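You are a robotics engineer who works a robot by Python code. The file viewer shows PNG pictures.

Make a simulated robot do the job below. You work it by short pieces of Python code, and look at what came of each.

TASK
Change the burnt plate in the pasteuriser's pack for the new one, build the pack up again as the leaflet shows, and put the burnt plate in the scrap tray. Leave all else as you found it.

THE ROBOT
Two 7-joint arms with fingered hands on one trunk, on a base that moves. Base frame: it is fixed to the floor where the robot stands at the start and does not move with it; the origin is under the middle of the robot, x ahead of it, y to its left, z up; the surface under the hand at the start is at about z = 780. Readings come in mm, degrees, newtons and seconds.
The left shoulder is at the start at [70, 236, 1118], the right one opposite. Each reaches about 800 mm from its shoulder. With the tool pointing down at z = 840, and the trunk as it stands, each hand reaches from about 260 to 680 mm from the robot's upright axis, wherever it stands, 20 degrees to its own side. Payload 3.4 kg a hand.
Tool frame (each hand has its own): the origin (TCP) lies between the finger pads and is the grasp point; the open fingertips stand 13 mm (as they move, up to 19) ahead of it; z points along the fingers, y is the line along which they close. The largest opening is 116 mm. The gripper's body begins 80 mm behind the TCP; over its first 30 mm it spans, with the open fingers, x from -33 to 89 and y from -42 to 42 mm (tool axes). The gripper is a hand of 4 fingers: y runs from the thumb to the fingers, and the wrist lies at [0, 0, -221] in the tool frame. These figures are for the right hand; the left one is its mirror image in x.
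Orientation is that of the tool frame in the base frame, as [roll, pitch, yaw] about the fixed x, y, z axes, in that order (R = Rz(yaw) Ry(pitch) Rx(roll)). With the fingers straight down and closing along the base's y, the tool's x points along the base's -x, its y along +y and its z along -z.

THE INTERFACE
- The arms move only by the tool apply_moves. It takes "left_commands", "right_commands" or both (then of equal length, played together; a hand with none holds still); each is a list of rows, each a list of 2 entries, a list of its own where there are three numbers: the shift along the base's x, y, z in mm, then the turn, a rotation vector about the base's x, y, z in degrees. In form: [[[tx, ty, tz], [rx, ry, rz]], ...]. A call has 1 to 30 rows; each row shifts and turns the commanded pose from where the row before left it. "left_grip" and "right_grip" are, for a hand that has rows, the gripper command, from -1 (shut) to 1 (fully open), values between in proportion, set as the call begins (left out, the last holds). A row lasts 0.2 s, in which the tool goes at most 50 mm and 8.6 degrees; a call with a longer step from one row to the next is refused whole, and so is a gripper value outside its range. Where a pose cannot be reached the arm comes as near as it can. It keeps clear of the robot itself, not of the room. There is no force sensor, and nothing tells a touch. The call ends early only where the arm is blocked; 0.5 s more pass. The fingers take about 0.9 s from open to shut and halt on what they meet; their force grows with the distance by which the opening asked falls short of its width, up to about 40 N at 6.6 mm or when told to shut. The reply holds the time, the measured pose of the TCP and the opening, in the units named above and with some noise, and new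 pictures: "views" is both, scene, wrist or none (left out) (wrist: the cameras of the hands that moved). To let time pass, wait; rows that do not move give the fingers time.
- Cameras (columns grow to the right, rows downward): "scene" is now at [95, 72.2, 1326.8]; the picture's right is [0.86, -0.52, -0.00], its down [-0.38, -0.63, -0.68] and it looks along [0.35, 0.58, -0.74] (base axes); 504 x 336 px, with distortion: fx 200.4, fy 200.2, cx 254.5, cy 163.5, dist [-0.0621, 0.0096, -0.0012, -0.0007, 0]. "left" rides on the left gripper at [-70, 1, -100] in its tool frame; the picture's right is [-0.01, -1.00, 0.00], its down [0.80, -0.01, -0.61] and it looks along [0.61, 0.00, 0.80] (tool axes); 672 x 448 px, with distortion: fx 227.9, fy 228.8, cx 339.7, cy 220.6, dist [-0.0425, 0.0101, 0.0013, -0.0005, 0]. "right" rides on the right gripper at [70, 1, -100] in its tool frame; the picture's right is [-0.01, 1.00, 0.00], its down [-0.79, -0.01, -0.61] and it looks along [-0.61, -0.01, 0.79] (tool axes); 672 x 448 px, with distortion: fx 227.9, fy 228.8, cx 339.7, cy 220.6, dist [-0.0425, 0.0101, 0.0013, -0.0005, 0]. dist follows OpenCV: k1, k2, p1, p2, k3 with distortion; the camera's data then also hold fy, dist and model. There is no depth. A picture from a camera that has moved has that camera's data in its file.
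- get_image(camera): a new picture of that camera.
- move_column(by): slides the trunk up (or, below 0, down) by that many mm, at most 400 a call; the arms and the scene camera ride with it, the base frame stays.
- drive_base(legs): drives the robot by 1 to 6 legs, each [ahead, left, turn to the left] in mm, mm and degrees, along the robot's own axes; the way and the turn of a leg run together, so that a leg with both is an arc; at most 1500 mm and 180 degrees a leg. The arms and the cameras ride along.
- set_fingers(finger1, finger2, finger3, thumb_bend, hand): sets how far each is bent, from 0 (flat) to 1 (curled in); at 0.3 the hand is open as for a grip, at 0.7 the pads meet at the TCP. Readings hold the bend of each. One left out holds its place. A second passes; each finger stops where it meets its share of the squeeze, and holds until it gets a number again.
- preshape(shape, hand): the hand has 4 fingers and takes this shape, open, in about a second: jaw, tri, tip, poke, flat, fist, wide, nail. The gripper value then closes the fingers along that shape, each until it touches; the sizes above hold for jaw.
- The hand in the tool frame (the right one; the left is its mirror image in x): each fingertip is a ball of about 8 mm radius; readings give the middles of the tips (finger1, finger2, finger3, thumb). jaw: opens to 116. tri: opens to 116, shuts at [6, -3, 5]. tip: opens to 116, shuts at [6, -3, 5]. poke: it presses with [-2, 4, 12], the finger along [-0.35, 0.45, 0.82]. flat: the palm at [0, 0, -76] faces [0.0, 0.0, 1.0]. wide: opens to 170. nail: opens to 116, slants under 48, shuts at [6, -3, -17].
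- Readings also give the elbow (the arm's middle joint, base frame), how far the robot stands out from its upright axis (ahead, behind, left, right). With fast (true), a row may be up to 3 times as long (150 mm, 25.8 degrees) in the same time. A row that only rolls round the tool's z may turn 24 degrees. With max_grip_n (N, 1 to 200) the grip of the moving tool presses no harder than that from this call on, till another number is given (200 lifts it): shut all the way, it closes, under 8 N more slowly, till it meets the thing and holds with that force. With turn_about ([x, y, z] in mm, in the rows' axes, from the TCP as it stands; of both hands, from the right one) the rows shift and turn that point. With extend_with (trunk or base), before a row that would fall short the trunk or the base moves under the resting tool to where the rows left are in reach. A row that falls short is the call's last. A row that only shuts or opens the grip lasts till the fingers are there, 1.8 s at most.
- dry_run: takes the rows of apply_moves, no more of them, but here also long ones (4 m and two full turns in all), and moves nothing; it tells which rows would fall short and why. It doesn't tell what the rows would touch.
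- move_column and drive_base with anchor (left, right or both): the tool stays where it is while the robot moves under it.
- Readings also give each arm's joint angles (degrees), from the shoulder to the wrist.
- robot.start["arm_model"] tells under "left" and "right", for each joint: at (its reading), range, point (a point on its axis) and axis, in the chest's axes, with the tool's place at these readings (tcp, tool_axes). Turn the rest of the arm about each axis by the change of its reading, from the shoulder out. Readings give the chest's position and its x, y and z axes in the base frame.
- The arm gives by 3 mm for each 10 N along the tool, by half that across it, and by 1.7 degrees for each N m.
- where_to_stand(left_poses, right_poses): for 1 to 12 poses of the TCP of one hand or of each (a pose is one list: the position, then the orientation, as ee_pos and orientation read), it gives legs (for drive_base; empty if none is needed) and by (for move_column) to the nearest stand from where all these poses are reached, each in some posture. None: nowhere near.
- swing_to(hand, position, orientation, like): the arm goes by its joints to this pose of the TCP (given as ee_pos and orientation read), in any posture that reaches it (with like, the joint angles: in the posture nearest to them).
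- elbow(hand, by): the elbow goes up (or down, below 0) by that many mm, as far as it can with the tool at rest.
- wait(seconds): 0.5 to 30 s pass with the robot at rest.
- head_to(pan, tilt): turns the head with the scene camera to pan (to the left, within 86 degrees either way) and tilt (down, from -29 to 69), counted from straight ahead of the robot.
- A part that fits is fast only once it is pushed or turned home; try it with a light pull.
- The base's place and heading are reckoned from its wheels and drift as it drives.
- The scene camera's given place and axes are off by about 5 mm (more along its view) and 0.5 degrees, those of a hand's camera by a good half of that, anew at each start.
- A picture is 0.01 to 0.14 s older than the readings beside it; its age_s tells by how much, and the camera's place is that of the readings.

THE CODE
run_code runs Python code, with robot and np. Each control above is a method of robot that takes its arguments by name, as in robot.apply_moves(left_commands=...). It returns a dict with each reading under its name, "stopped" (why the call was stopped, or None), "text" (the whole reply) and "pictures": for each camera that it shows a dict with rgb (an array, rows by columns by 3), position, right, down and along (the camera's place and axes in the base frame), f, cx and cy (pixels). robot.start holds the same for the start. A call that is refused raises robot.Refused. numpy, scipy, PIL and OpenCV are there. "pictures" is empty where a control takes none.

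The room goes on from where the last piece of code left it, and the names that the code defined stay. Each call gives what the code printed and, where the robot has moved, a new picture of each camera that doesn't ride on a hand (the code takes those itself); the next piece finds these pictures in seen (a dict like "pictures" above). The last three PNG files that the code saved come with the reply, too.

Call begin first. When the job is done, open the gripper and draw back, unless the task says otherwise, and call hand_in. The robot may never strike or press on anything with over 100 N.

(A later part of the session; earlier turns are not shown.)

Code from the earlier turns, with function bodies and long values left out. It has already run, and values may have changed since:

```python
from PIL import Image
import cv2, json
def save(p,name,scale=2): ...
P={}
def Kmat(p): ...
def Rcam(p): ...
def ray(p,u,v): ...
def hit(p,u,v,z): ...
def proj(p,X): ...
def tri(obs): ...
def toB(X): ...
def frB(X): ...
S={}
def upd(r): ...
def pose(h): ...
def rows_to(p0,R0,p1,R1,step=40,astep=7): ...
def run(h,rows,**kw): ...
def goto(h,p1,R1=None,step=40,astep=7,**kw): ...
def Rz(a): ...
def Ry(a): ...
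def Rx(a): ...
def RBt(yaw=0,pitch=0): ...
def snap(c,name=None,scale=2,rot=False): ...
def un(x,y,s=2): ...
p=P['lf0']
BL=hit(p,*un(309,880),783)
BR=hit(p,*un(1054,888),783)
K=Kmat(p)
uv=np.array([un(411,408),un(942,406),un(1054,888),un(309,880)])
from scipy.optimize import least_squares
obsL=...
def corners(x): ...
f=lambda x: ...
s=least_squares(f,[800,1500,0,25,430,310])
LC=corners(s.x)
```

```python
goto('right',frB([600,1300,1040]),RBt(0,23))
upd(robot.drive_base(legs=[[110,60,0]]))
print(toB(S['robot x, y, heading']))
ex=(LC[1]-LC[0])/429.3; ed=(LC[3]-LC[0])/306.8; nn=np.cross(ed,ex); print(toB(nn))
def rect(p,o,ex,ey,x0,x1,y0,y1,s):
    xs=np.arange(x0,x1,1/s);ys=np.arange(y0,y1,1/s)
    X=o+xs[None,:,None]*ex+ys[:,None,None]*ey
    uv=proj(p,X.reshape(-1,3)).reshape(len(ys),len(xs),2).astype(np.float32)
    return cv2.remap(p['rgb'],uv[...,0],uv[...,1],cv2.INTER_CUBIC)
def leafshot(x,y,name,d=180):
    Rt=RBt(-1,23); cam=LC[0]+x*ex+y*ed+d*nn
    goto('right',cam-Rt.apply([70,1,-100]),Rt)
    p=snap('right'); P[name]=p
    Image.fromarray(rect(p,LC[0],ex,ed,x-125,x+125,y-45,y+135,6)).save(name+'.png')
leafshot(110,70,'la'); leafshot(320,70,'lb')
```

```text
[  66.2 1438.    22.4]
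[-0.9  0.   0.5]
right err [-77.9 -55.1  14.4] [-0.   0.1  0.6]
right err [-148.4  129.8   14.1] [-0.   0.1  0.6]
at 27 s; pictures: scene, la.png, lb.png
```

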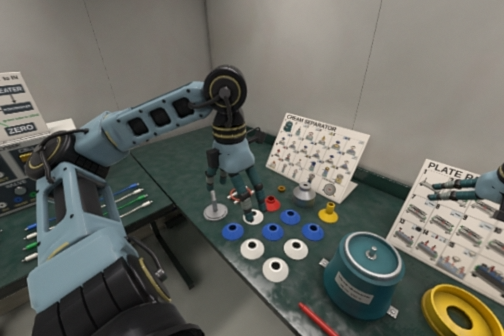

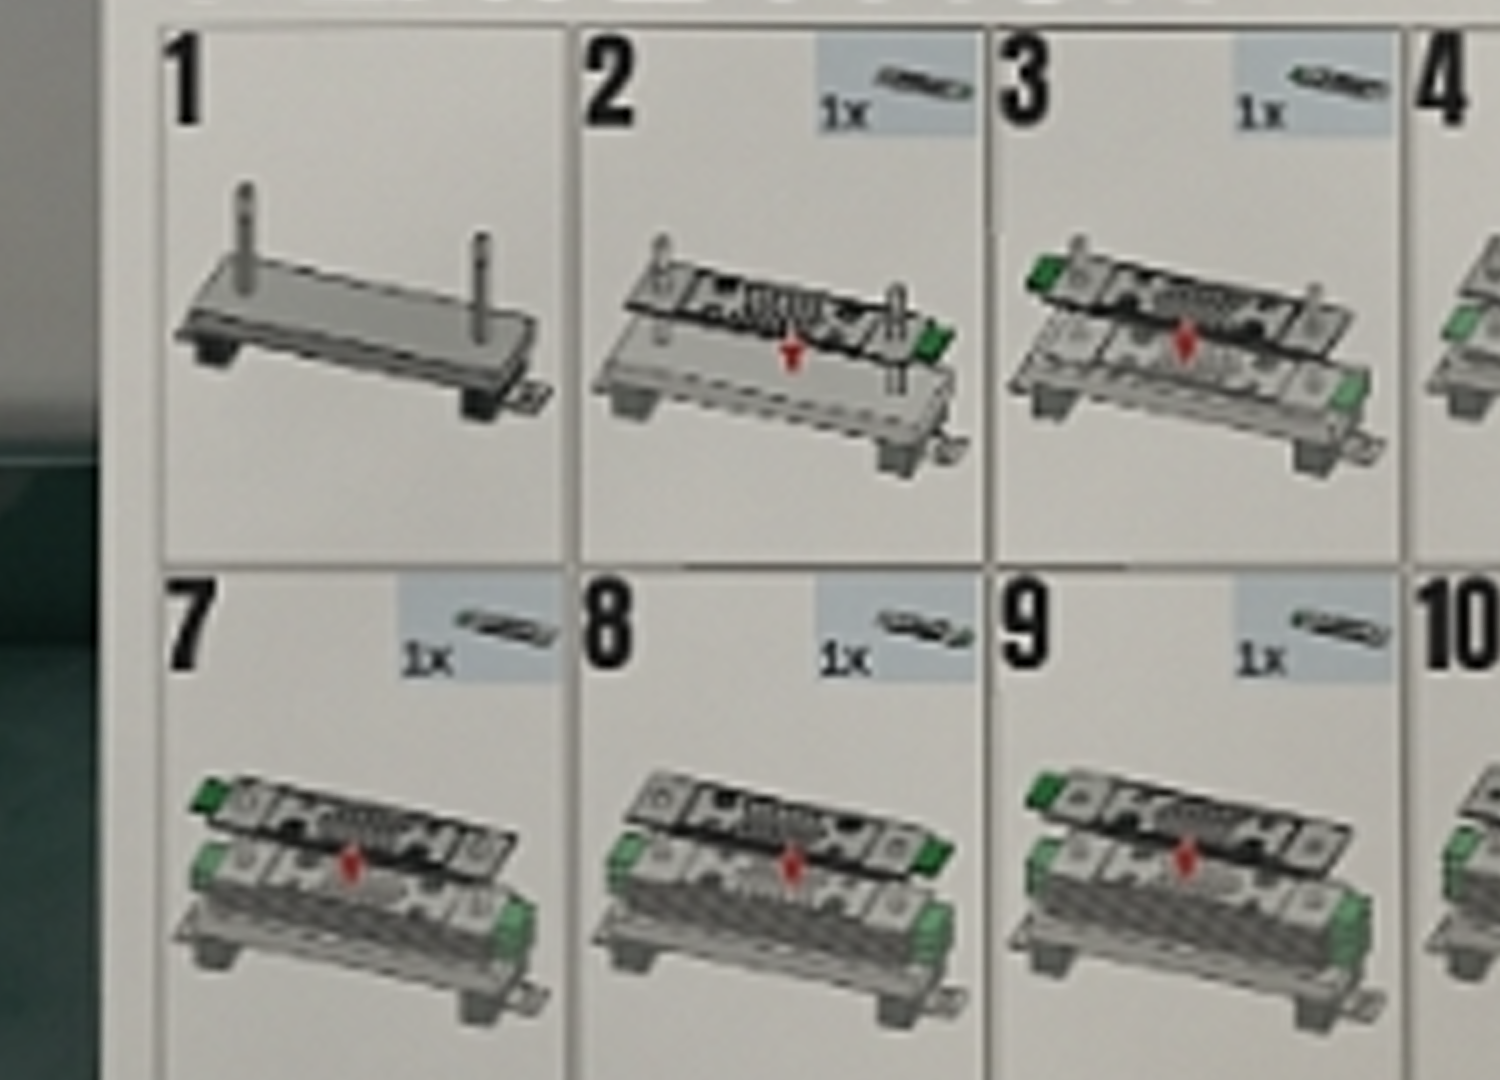

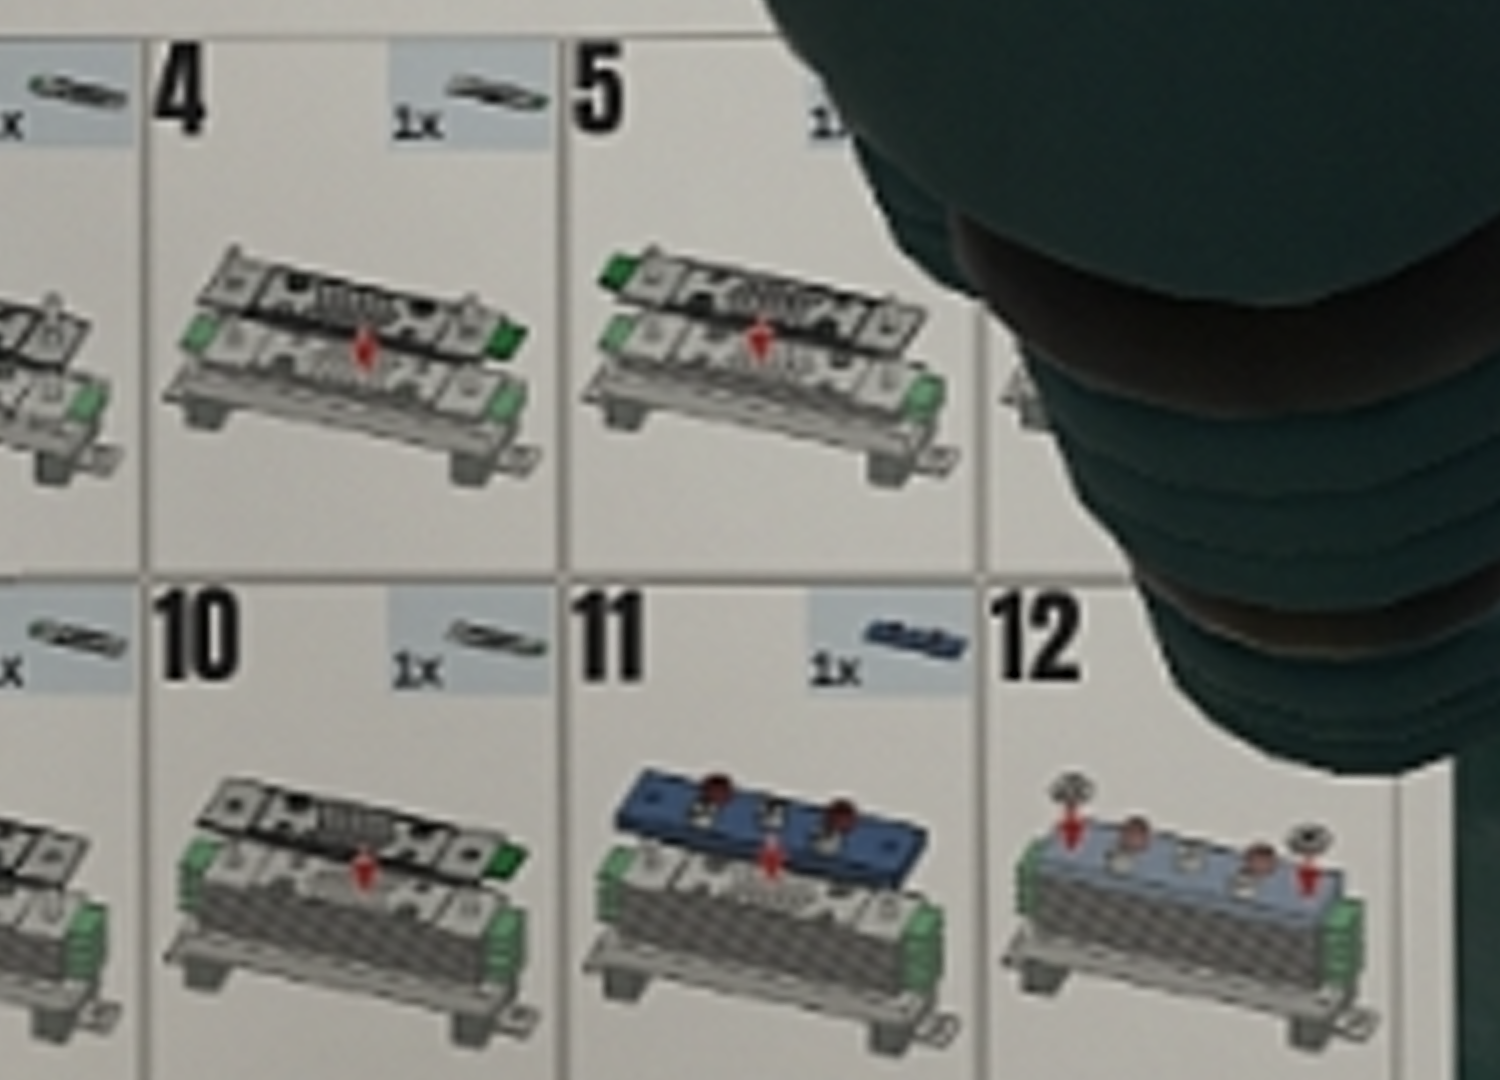

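```python
def leafshot(x,y,name,d=190,pitch=45,box=None):
    Rt=RBt(-1,pitch); cam=LC[0]+x*ex+y*ed+d*nn
    tcp=cam-Rt.apply([70,1,-100])
    print('tcp',toB(tcp),'clear',(tcp-LC[0])@nn)
    goto('right',tcp,Rt)
    p=snap('right'); P[name]=p
    Image.fromarray(rect(p,LC[0],ex,ed,*box,6)).save(name+'.png')
leafshot(320,110,'la',d=185,pitch=45,box=(195,440,25,205))
leafshot(320,200,'lb',d=185,pitch=40,box=(195,440,190,310))
```

```text
tcp [ 849.1 1184.8 1023.3] clear 70.02333352233818
right err [-2.9 -1.  -2.7] [ 0.2 -0.3 -0.2]
tcp [ 802.4 1185.7  934.6] clear 66.90238401359274
at 30 s; pictures: scene, la.png, lb.png
```

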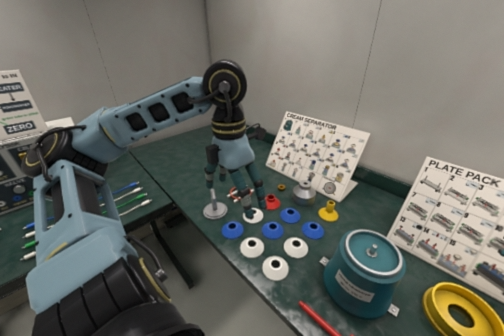

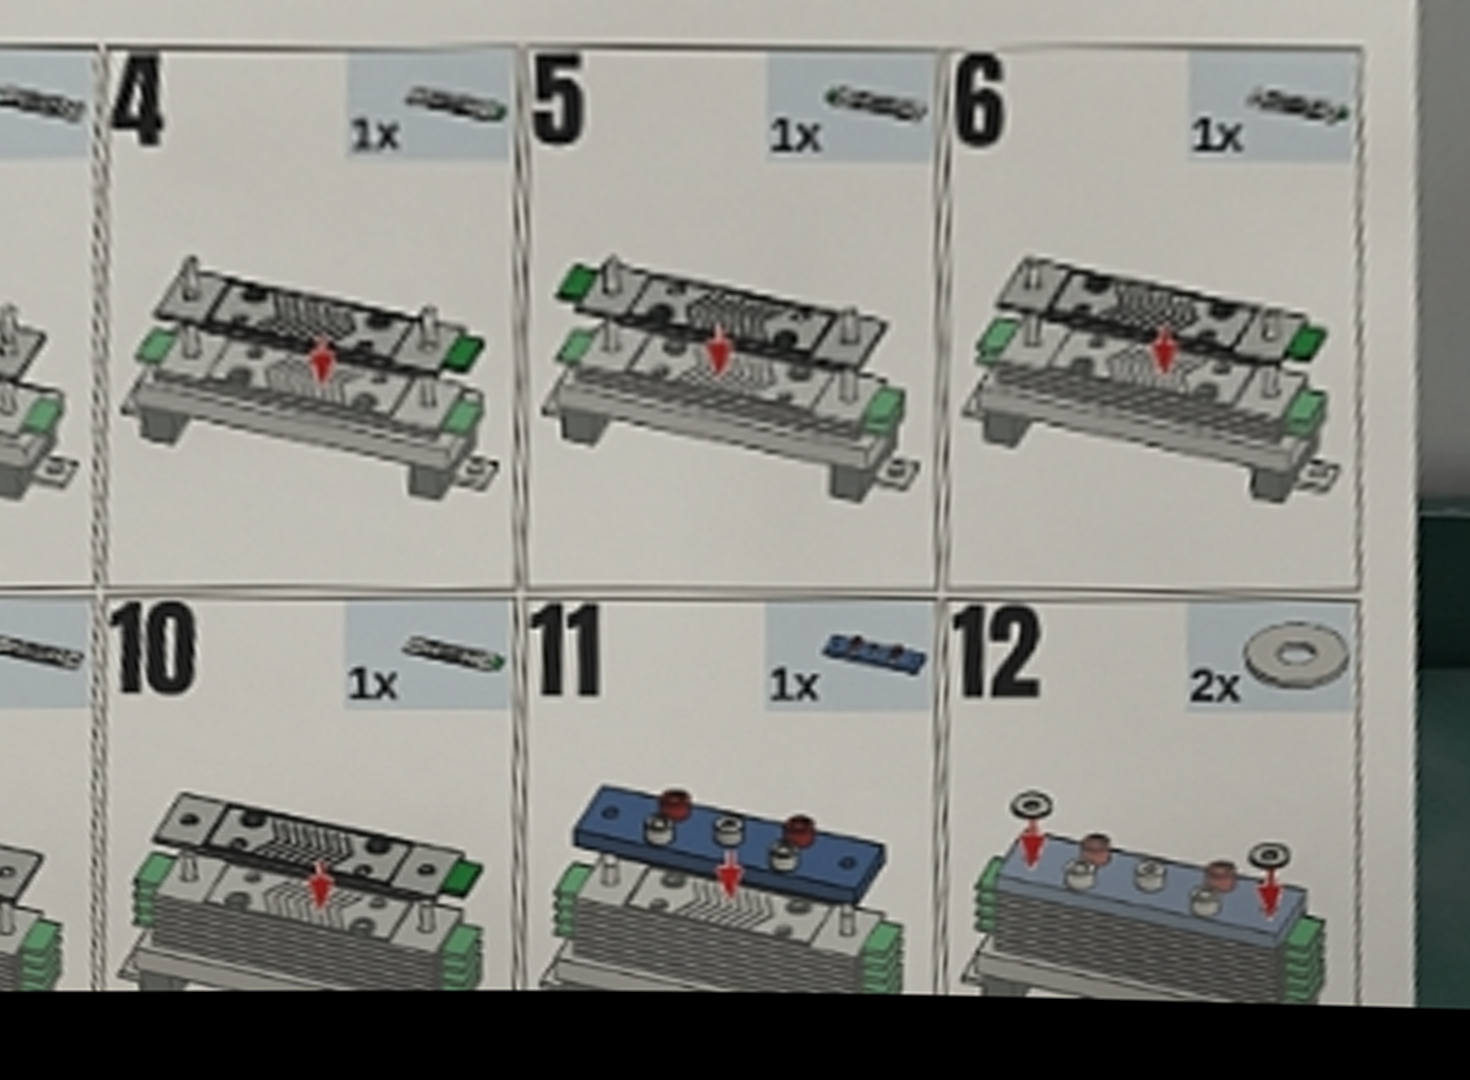

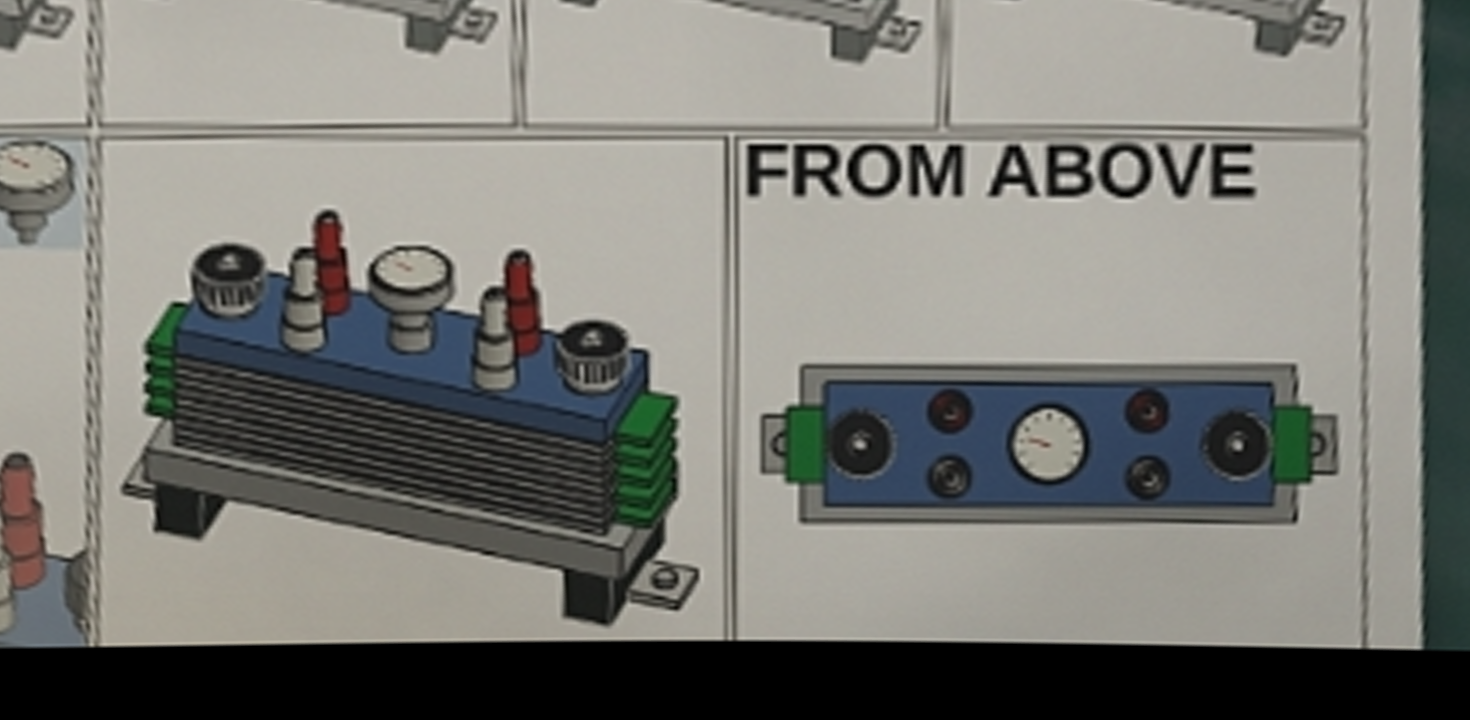

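```python
leafshot(110,200,'lc',d=200,pitch=38,box=(0,235,190,310))
leafshot(110,115,'ld',d=195,pitch=43,box=(0,235,25,215))
```

```text
tcp [ 792.2 1395.9  937.9] clear 80.91201145990631
tcp [ 841.2 1395.  1019.7] clear 78.67322627983698
right err [ -9.2  -3.1 -15.2] [-0.4  0.9  0.2]
at 34 s; pictures: scene, lc.png, ld.png
```

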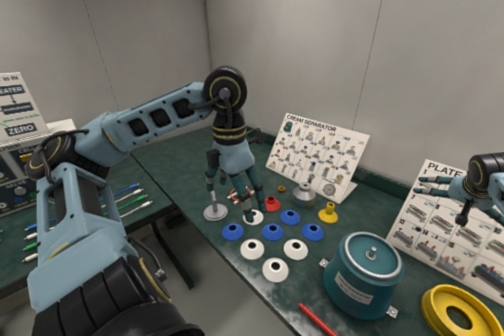

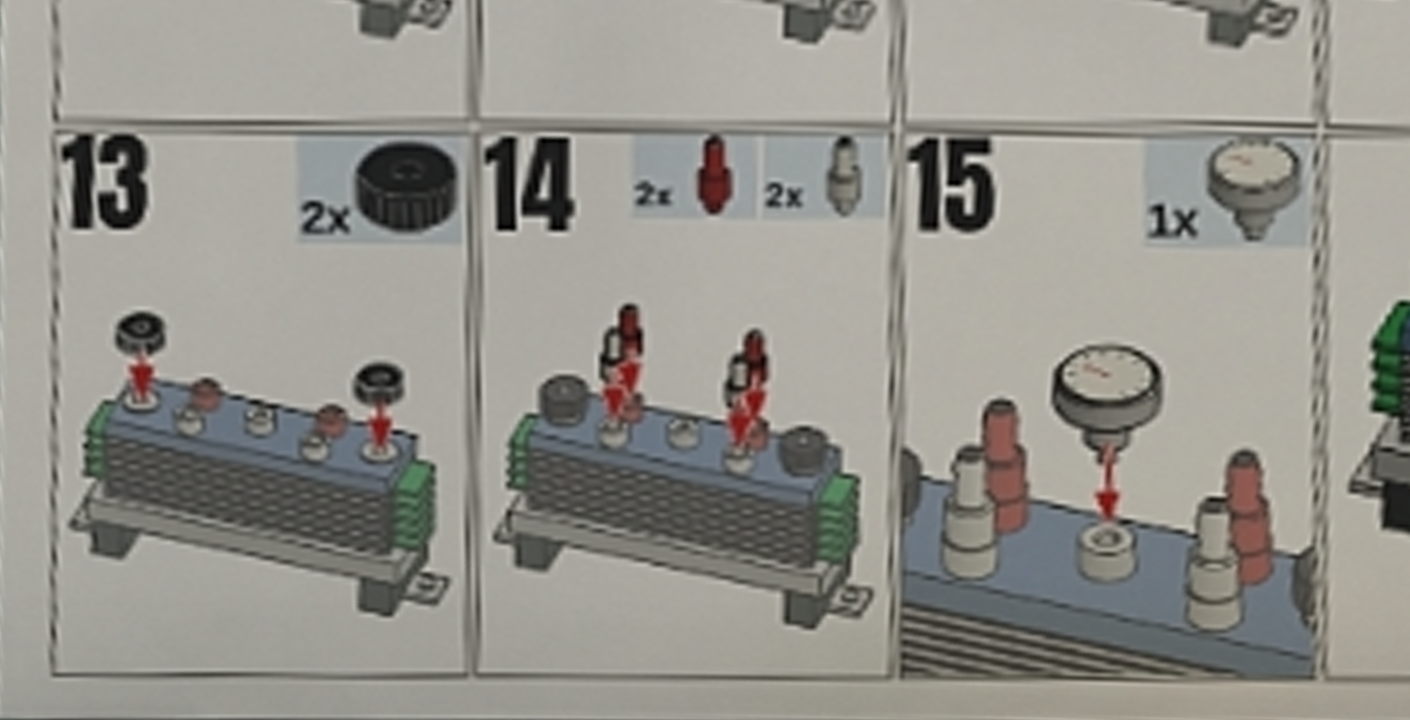

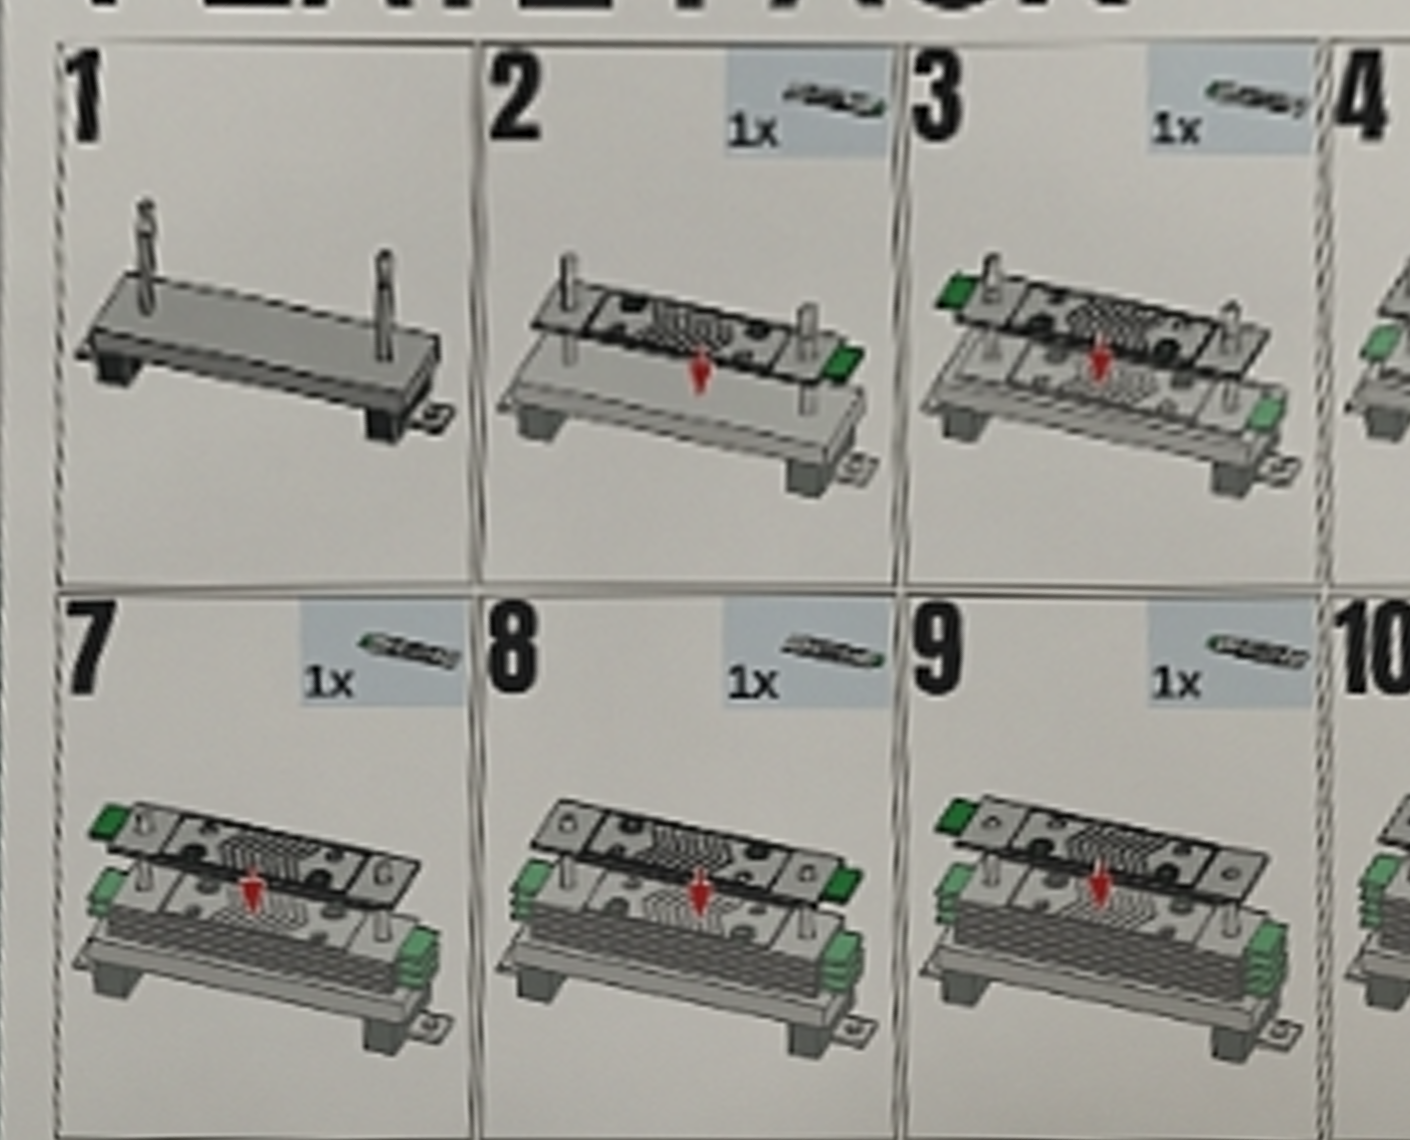

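```python
goto('right',frB([600,1300,1080]),RBt(0,20))
goto('right',frB([470,1200,1080]),RBt(0,0))
upd(robot.head_to(pan=0,tilt=48))
r=upd(robot.drive_base(legs=[[-40,-700,0.6]]))
print(toB(S['robot x, y, heading']),S['robot x, y, heading'])
P['d2']=r['pictures']['scene'];save(P['d2'],'h0.png',3)
snap('right','r0',2,rot=True)
```

```text
[ 32.5 745.6  23.5] [-261.4, 699.0, 23.5]
at 43 s; pictures: scene, h0.png, r0.png
```

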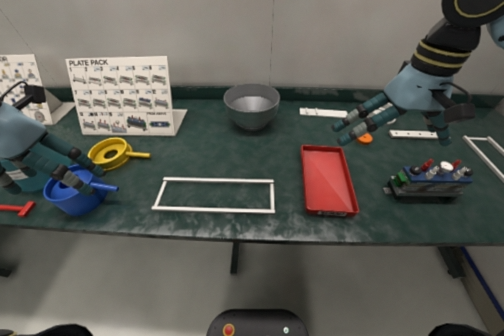

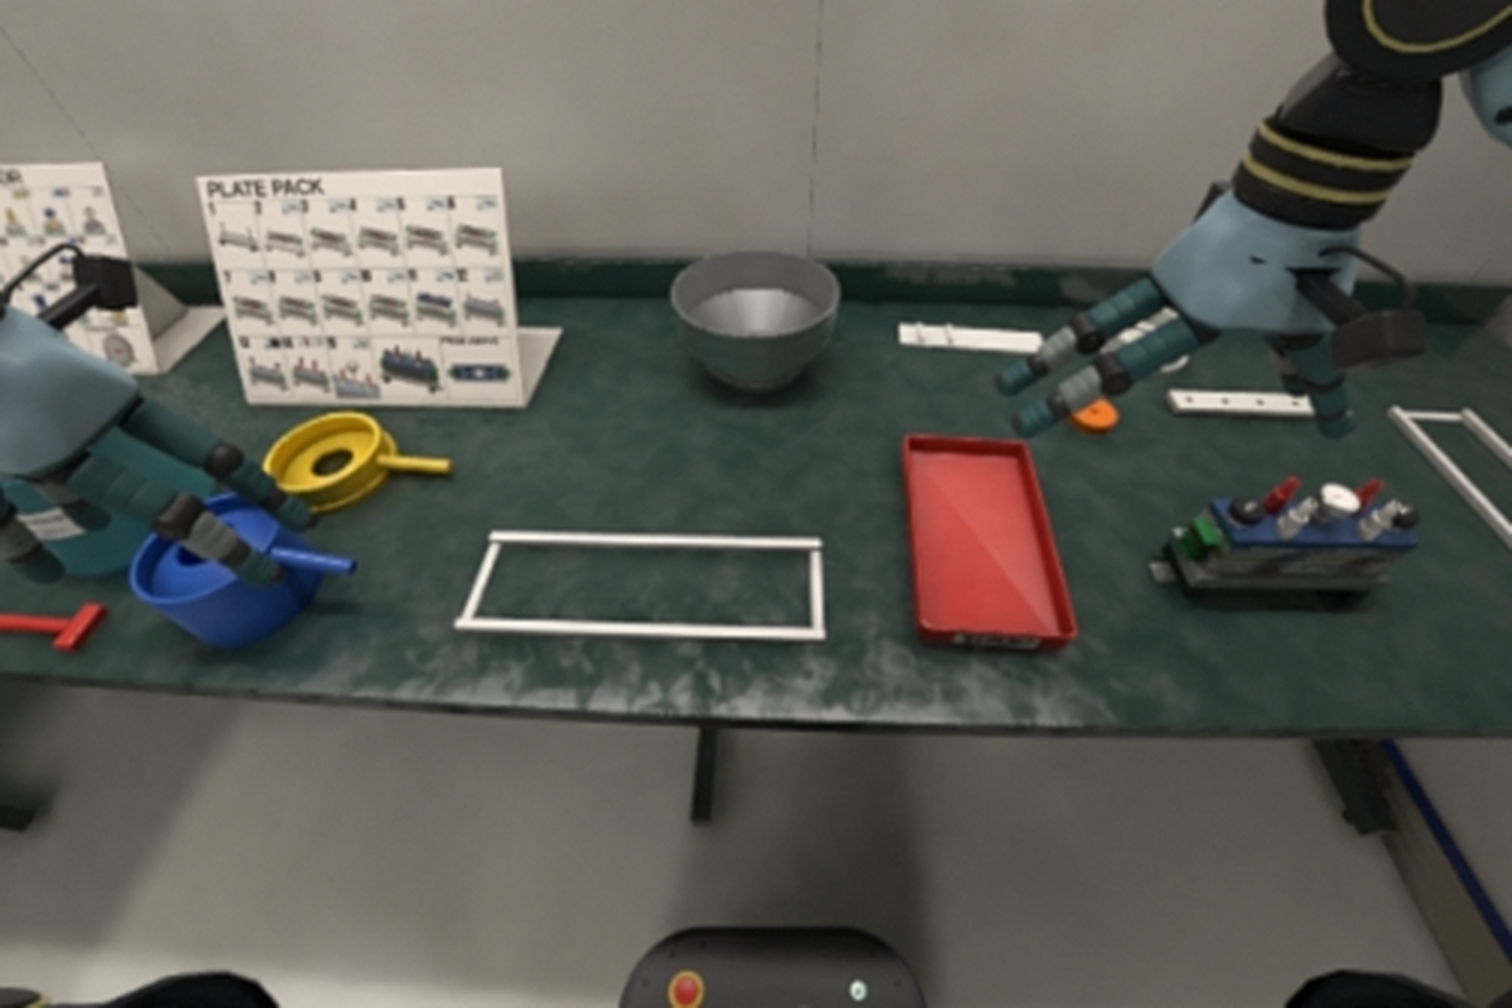

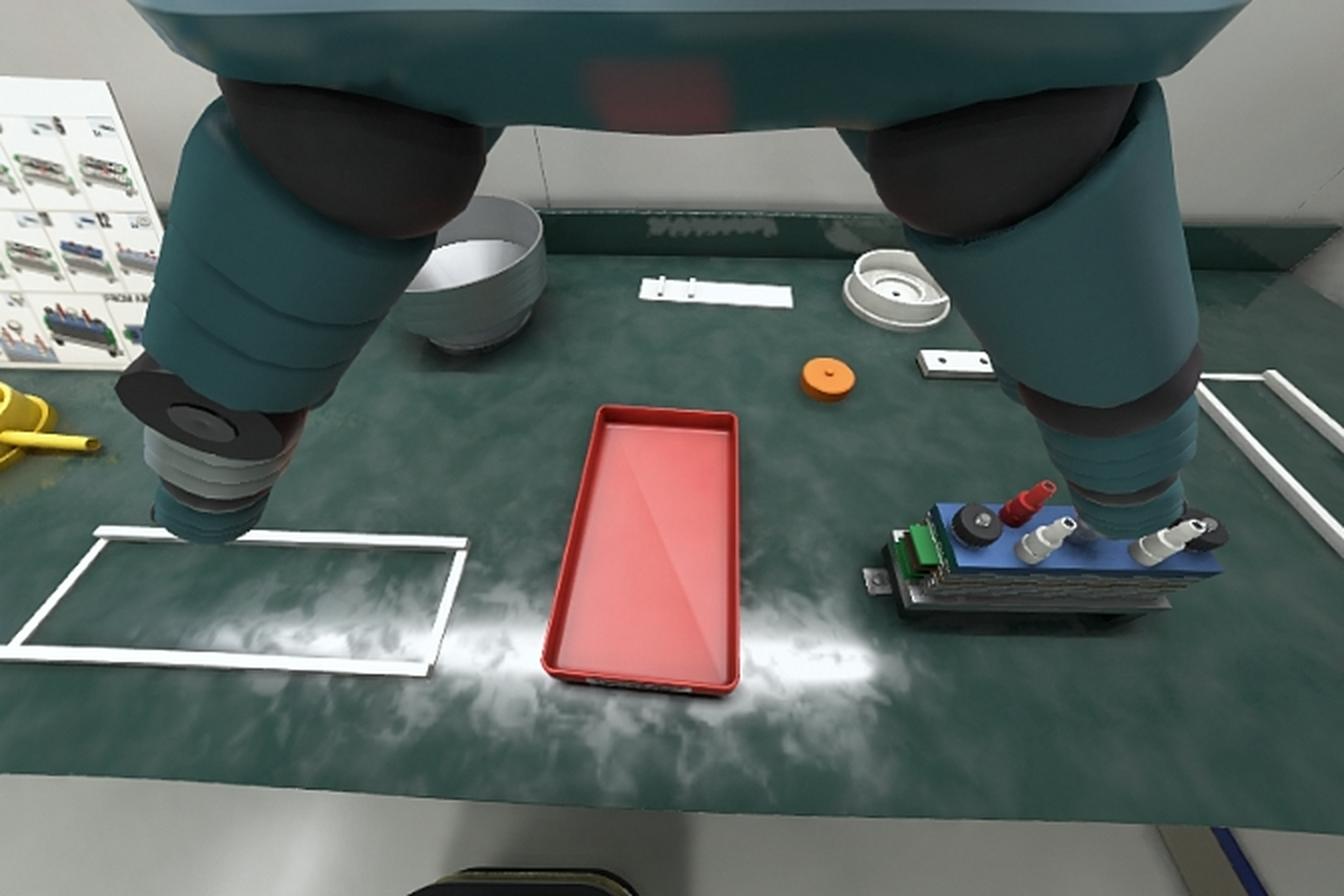

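```python
p=P['r0']
a=toB(hit(p,*un(5,773),780));b=toB(hit(p,*un(1340,833),780));print(a,b,np.degrees(np.arctan2(*(a-b)[:2])))
for n,(u,v) in dict(lug=(878,582),trayFL=(545,665),trayFR=(738,690),trayBL=(600,405),trayBR=(738,412),peg1=(661,295),peg2=(692,297),orange=(828,385),strip=(922,365),rackFR=(430,670),rackBR=(466,542),rackBL=(98,530),rackFL=(0,652)).items():
    print(n,toB(hit(p,*un(u,v),785)))
r=upd(robot.drive_base(legs=[[0,-540,0]]))
print(toB(S['robot x, y, heading']),S['robot x, y, heading'])
P['d3']=r['pictures']['scene'];save(P['d3'],'h0.png',3)
snap('right','r1',2,rot=True)
```

```text
[374.3 999.3 780. ] [349.2  45.6 780. ] 1.5072908402426883
lug [526.2 317.6 785. ]
trayFL [455.1 607.3 785. ]
trayFR [437.9 452.2 785. ]
trayBL [741.6 587.9 785. ]
trayBR [731.3 425.8 785. ]
peg1 [963. 518. 785.]
peg2 [958.2 472.3 785. ]
orange [776.5 310.6 785. ]
strip [814.1 180.2 785. ]
rackFR [449.4 700.8 785. ]
rackBR [563.5 700.7 785. ]
rackBL [ 570.1 1081.3  785. ]
rackFL [ 455.7 1074.4  785. ]
[ 40.2 217.7  23.1] [-48.1, 216.1, 23.1]
at 46 s; pictures: scene, h0.png, r1.png
```

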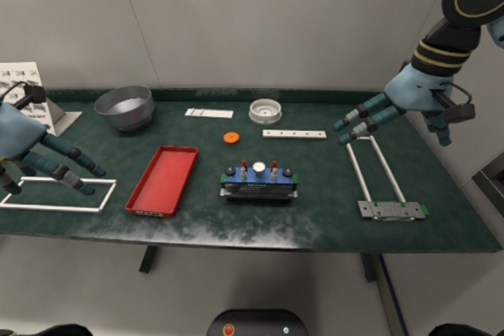

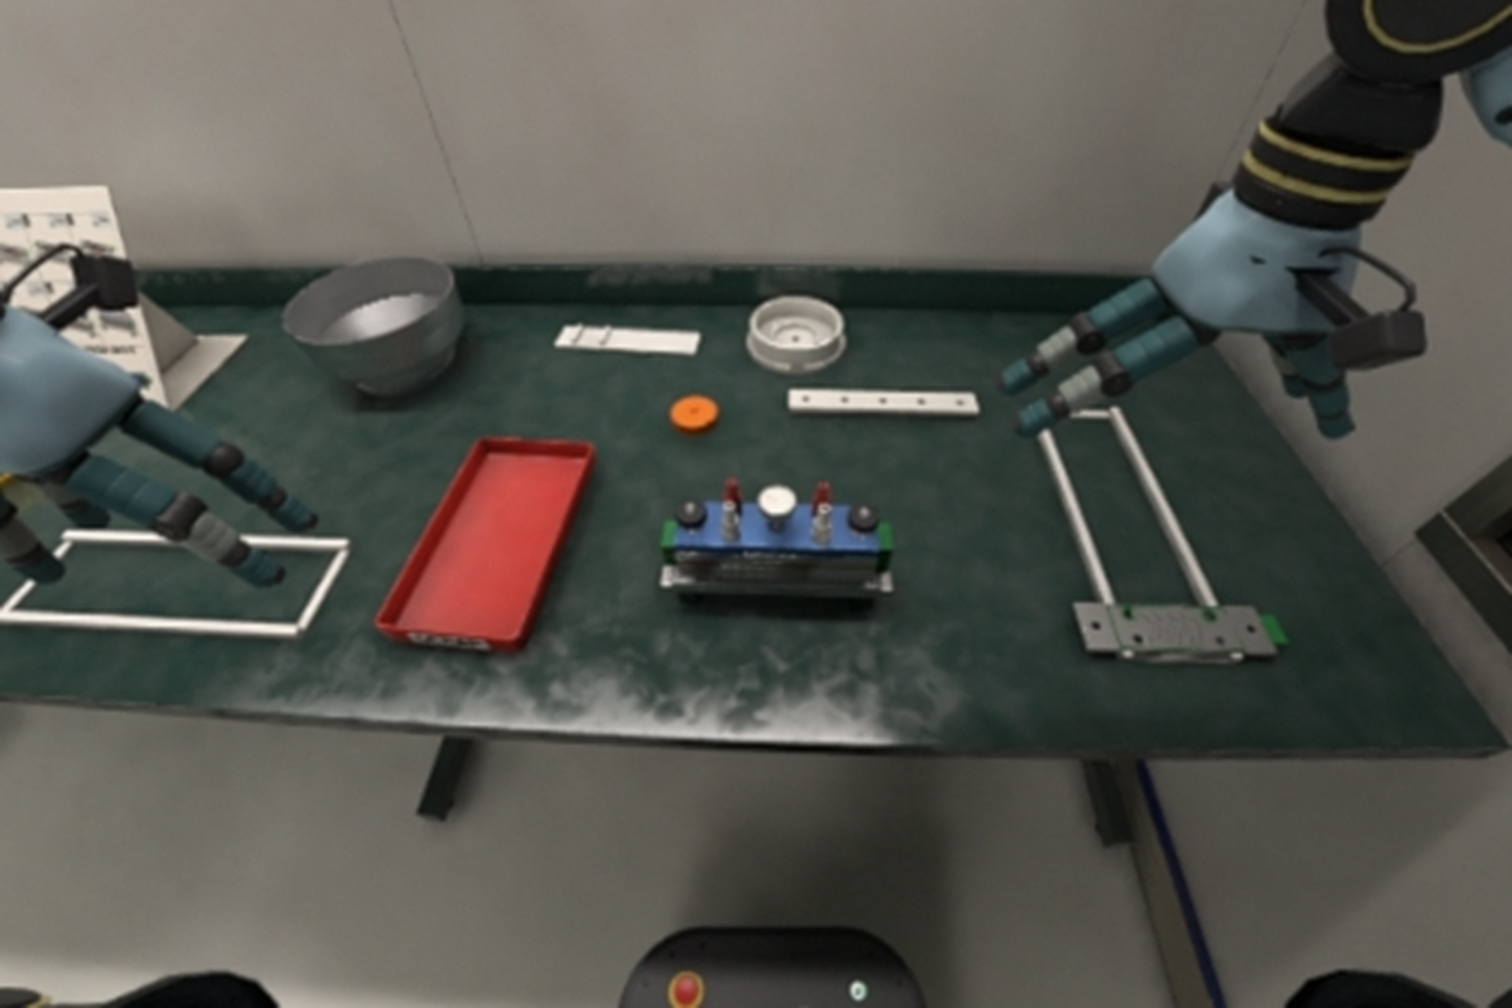

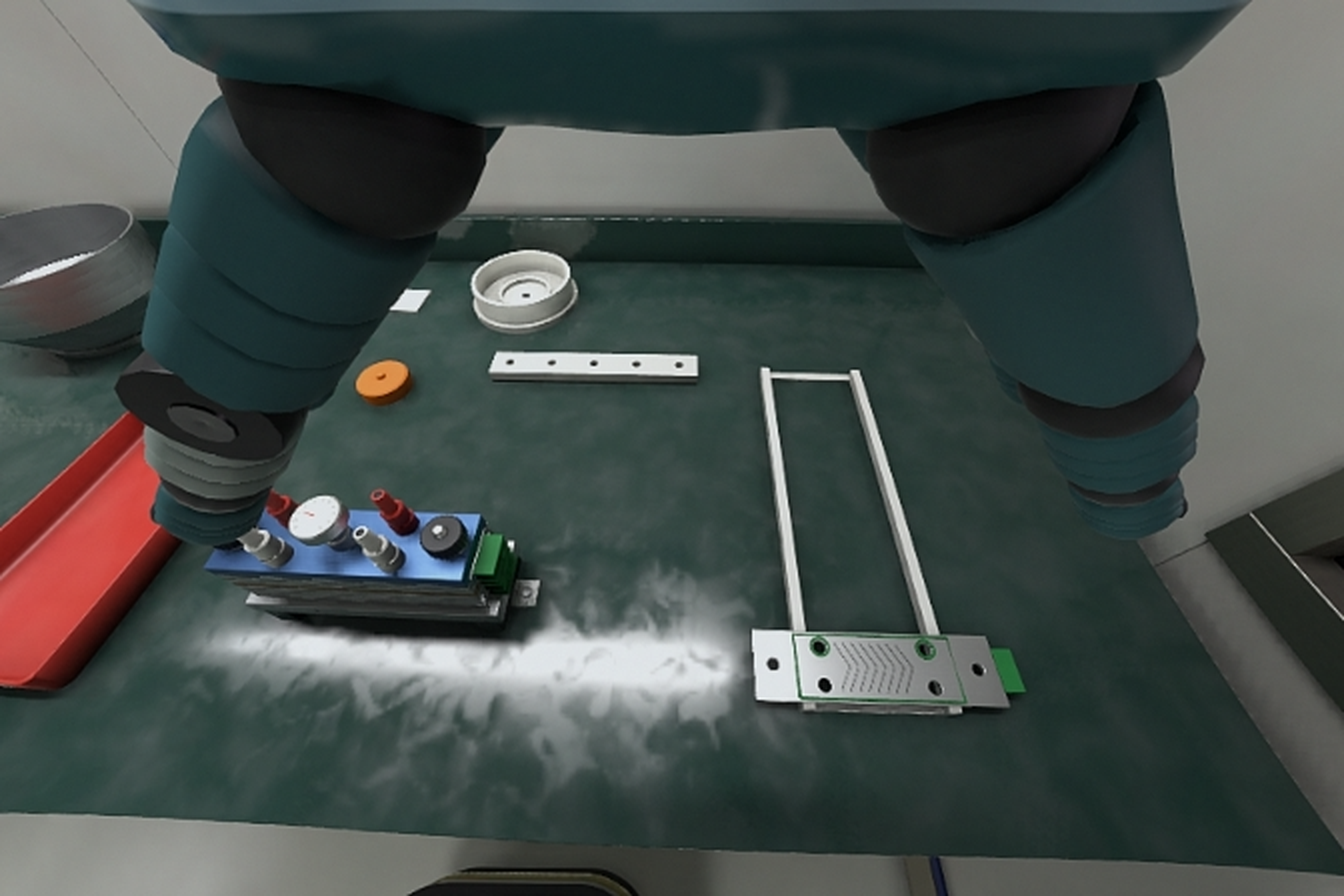

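```python
p=P['r1']
a=toB(hit(p,*un(5,812),780));b=toB(hit(p,*un(1340,874),780));print(a,b,np.degrees(np.arctan2(*(a-b)[:2])))
print(toB(hit(p,*un(527,592),785)))
def camgo(h,cam,Rt,**kw):
    off=[70,1,-100] if h=='right' else [-70,1,-100]
    return goto(h,np.array(cam)-Rt.apply(off),Rt,**kw)
goto('right',frB([450,190,1050]),RBt(-2,0))
snap('right','v0',2,rot=True)
camgo('right',frB([330,190,930]),RBt(-2,25))
print(toB(pose('right')[0]))
snap('right','v1',2,rot=True)
```

```text
[360.9 451.1 780. ] [ 326. -463.  780.] 2.1815843299196356
[520.  102.9 785. ]
[434.3 185.9 867.4]
at 51 s; pictures: scene, v0.png, v1.png
```

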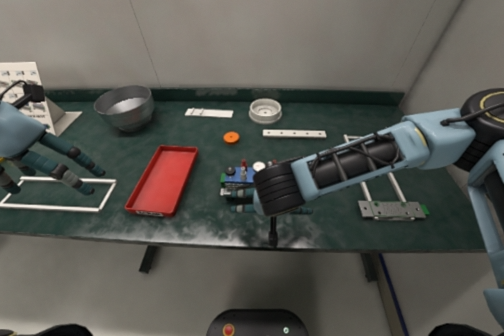

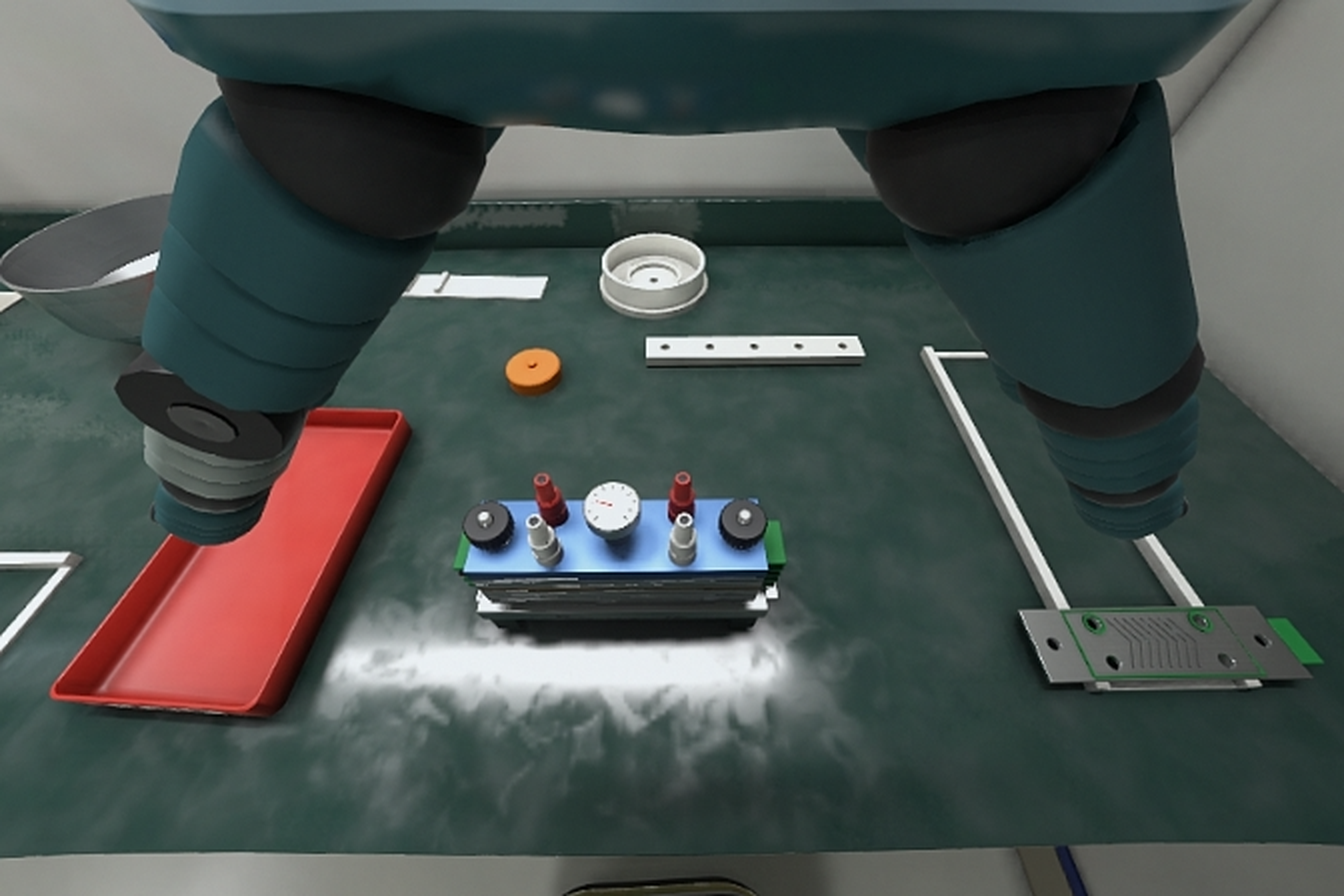

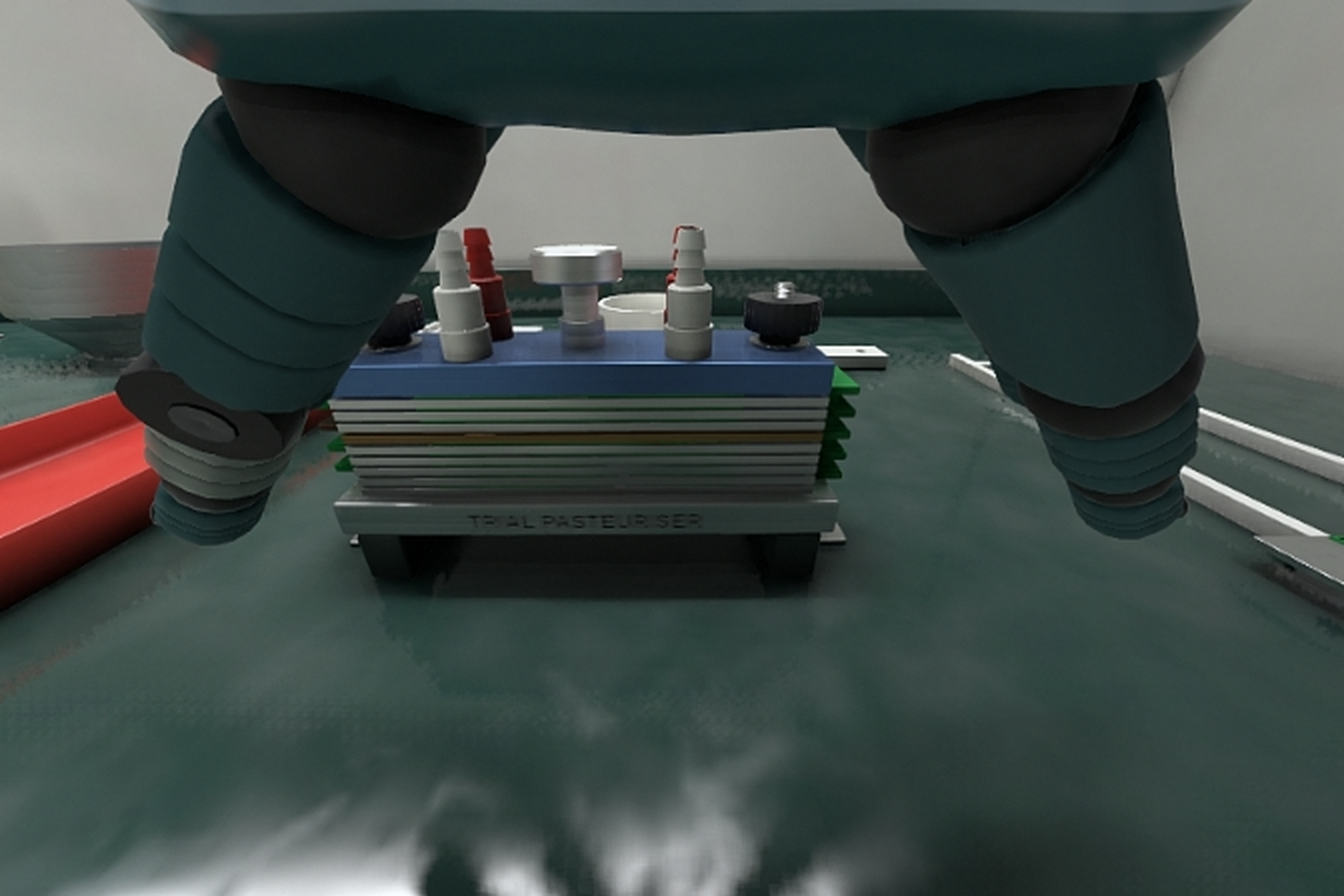

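```python
def crop(name,box,s=4,rot=True,out=None,gain=1.0):
    # box in coordinates of the 2x (rotated) picture
    a=P[name]['rgb']
    if rot: a=a[::-1,::-1]
    x0,y0,x1,y1=[int(b//2) for b in box]
    a=np.clip(255*(a[y0:y1,x0:x1]/255.)**(1/gain),0,255).astype(np.uint8)
    im=Image.fromarray(a).resize(((x1-x0)*2*s,(y1-y0)*2*s),Image.BICUBIC)
    im.save(out or 'c_'+name+'.png')
crop('v1',(300,200,900,600),s=3,gain=1.5)
crop('v0',(430,440,830,660),s=4,gain=1.3)
```

```text
at 51 s; pictures: c_v1.png, c_v0.png
```

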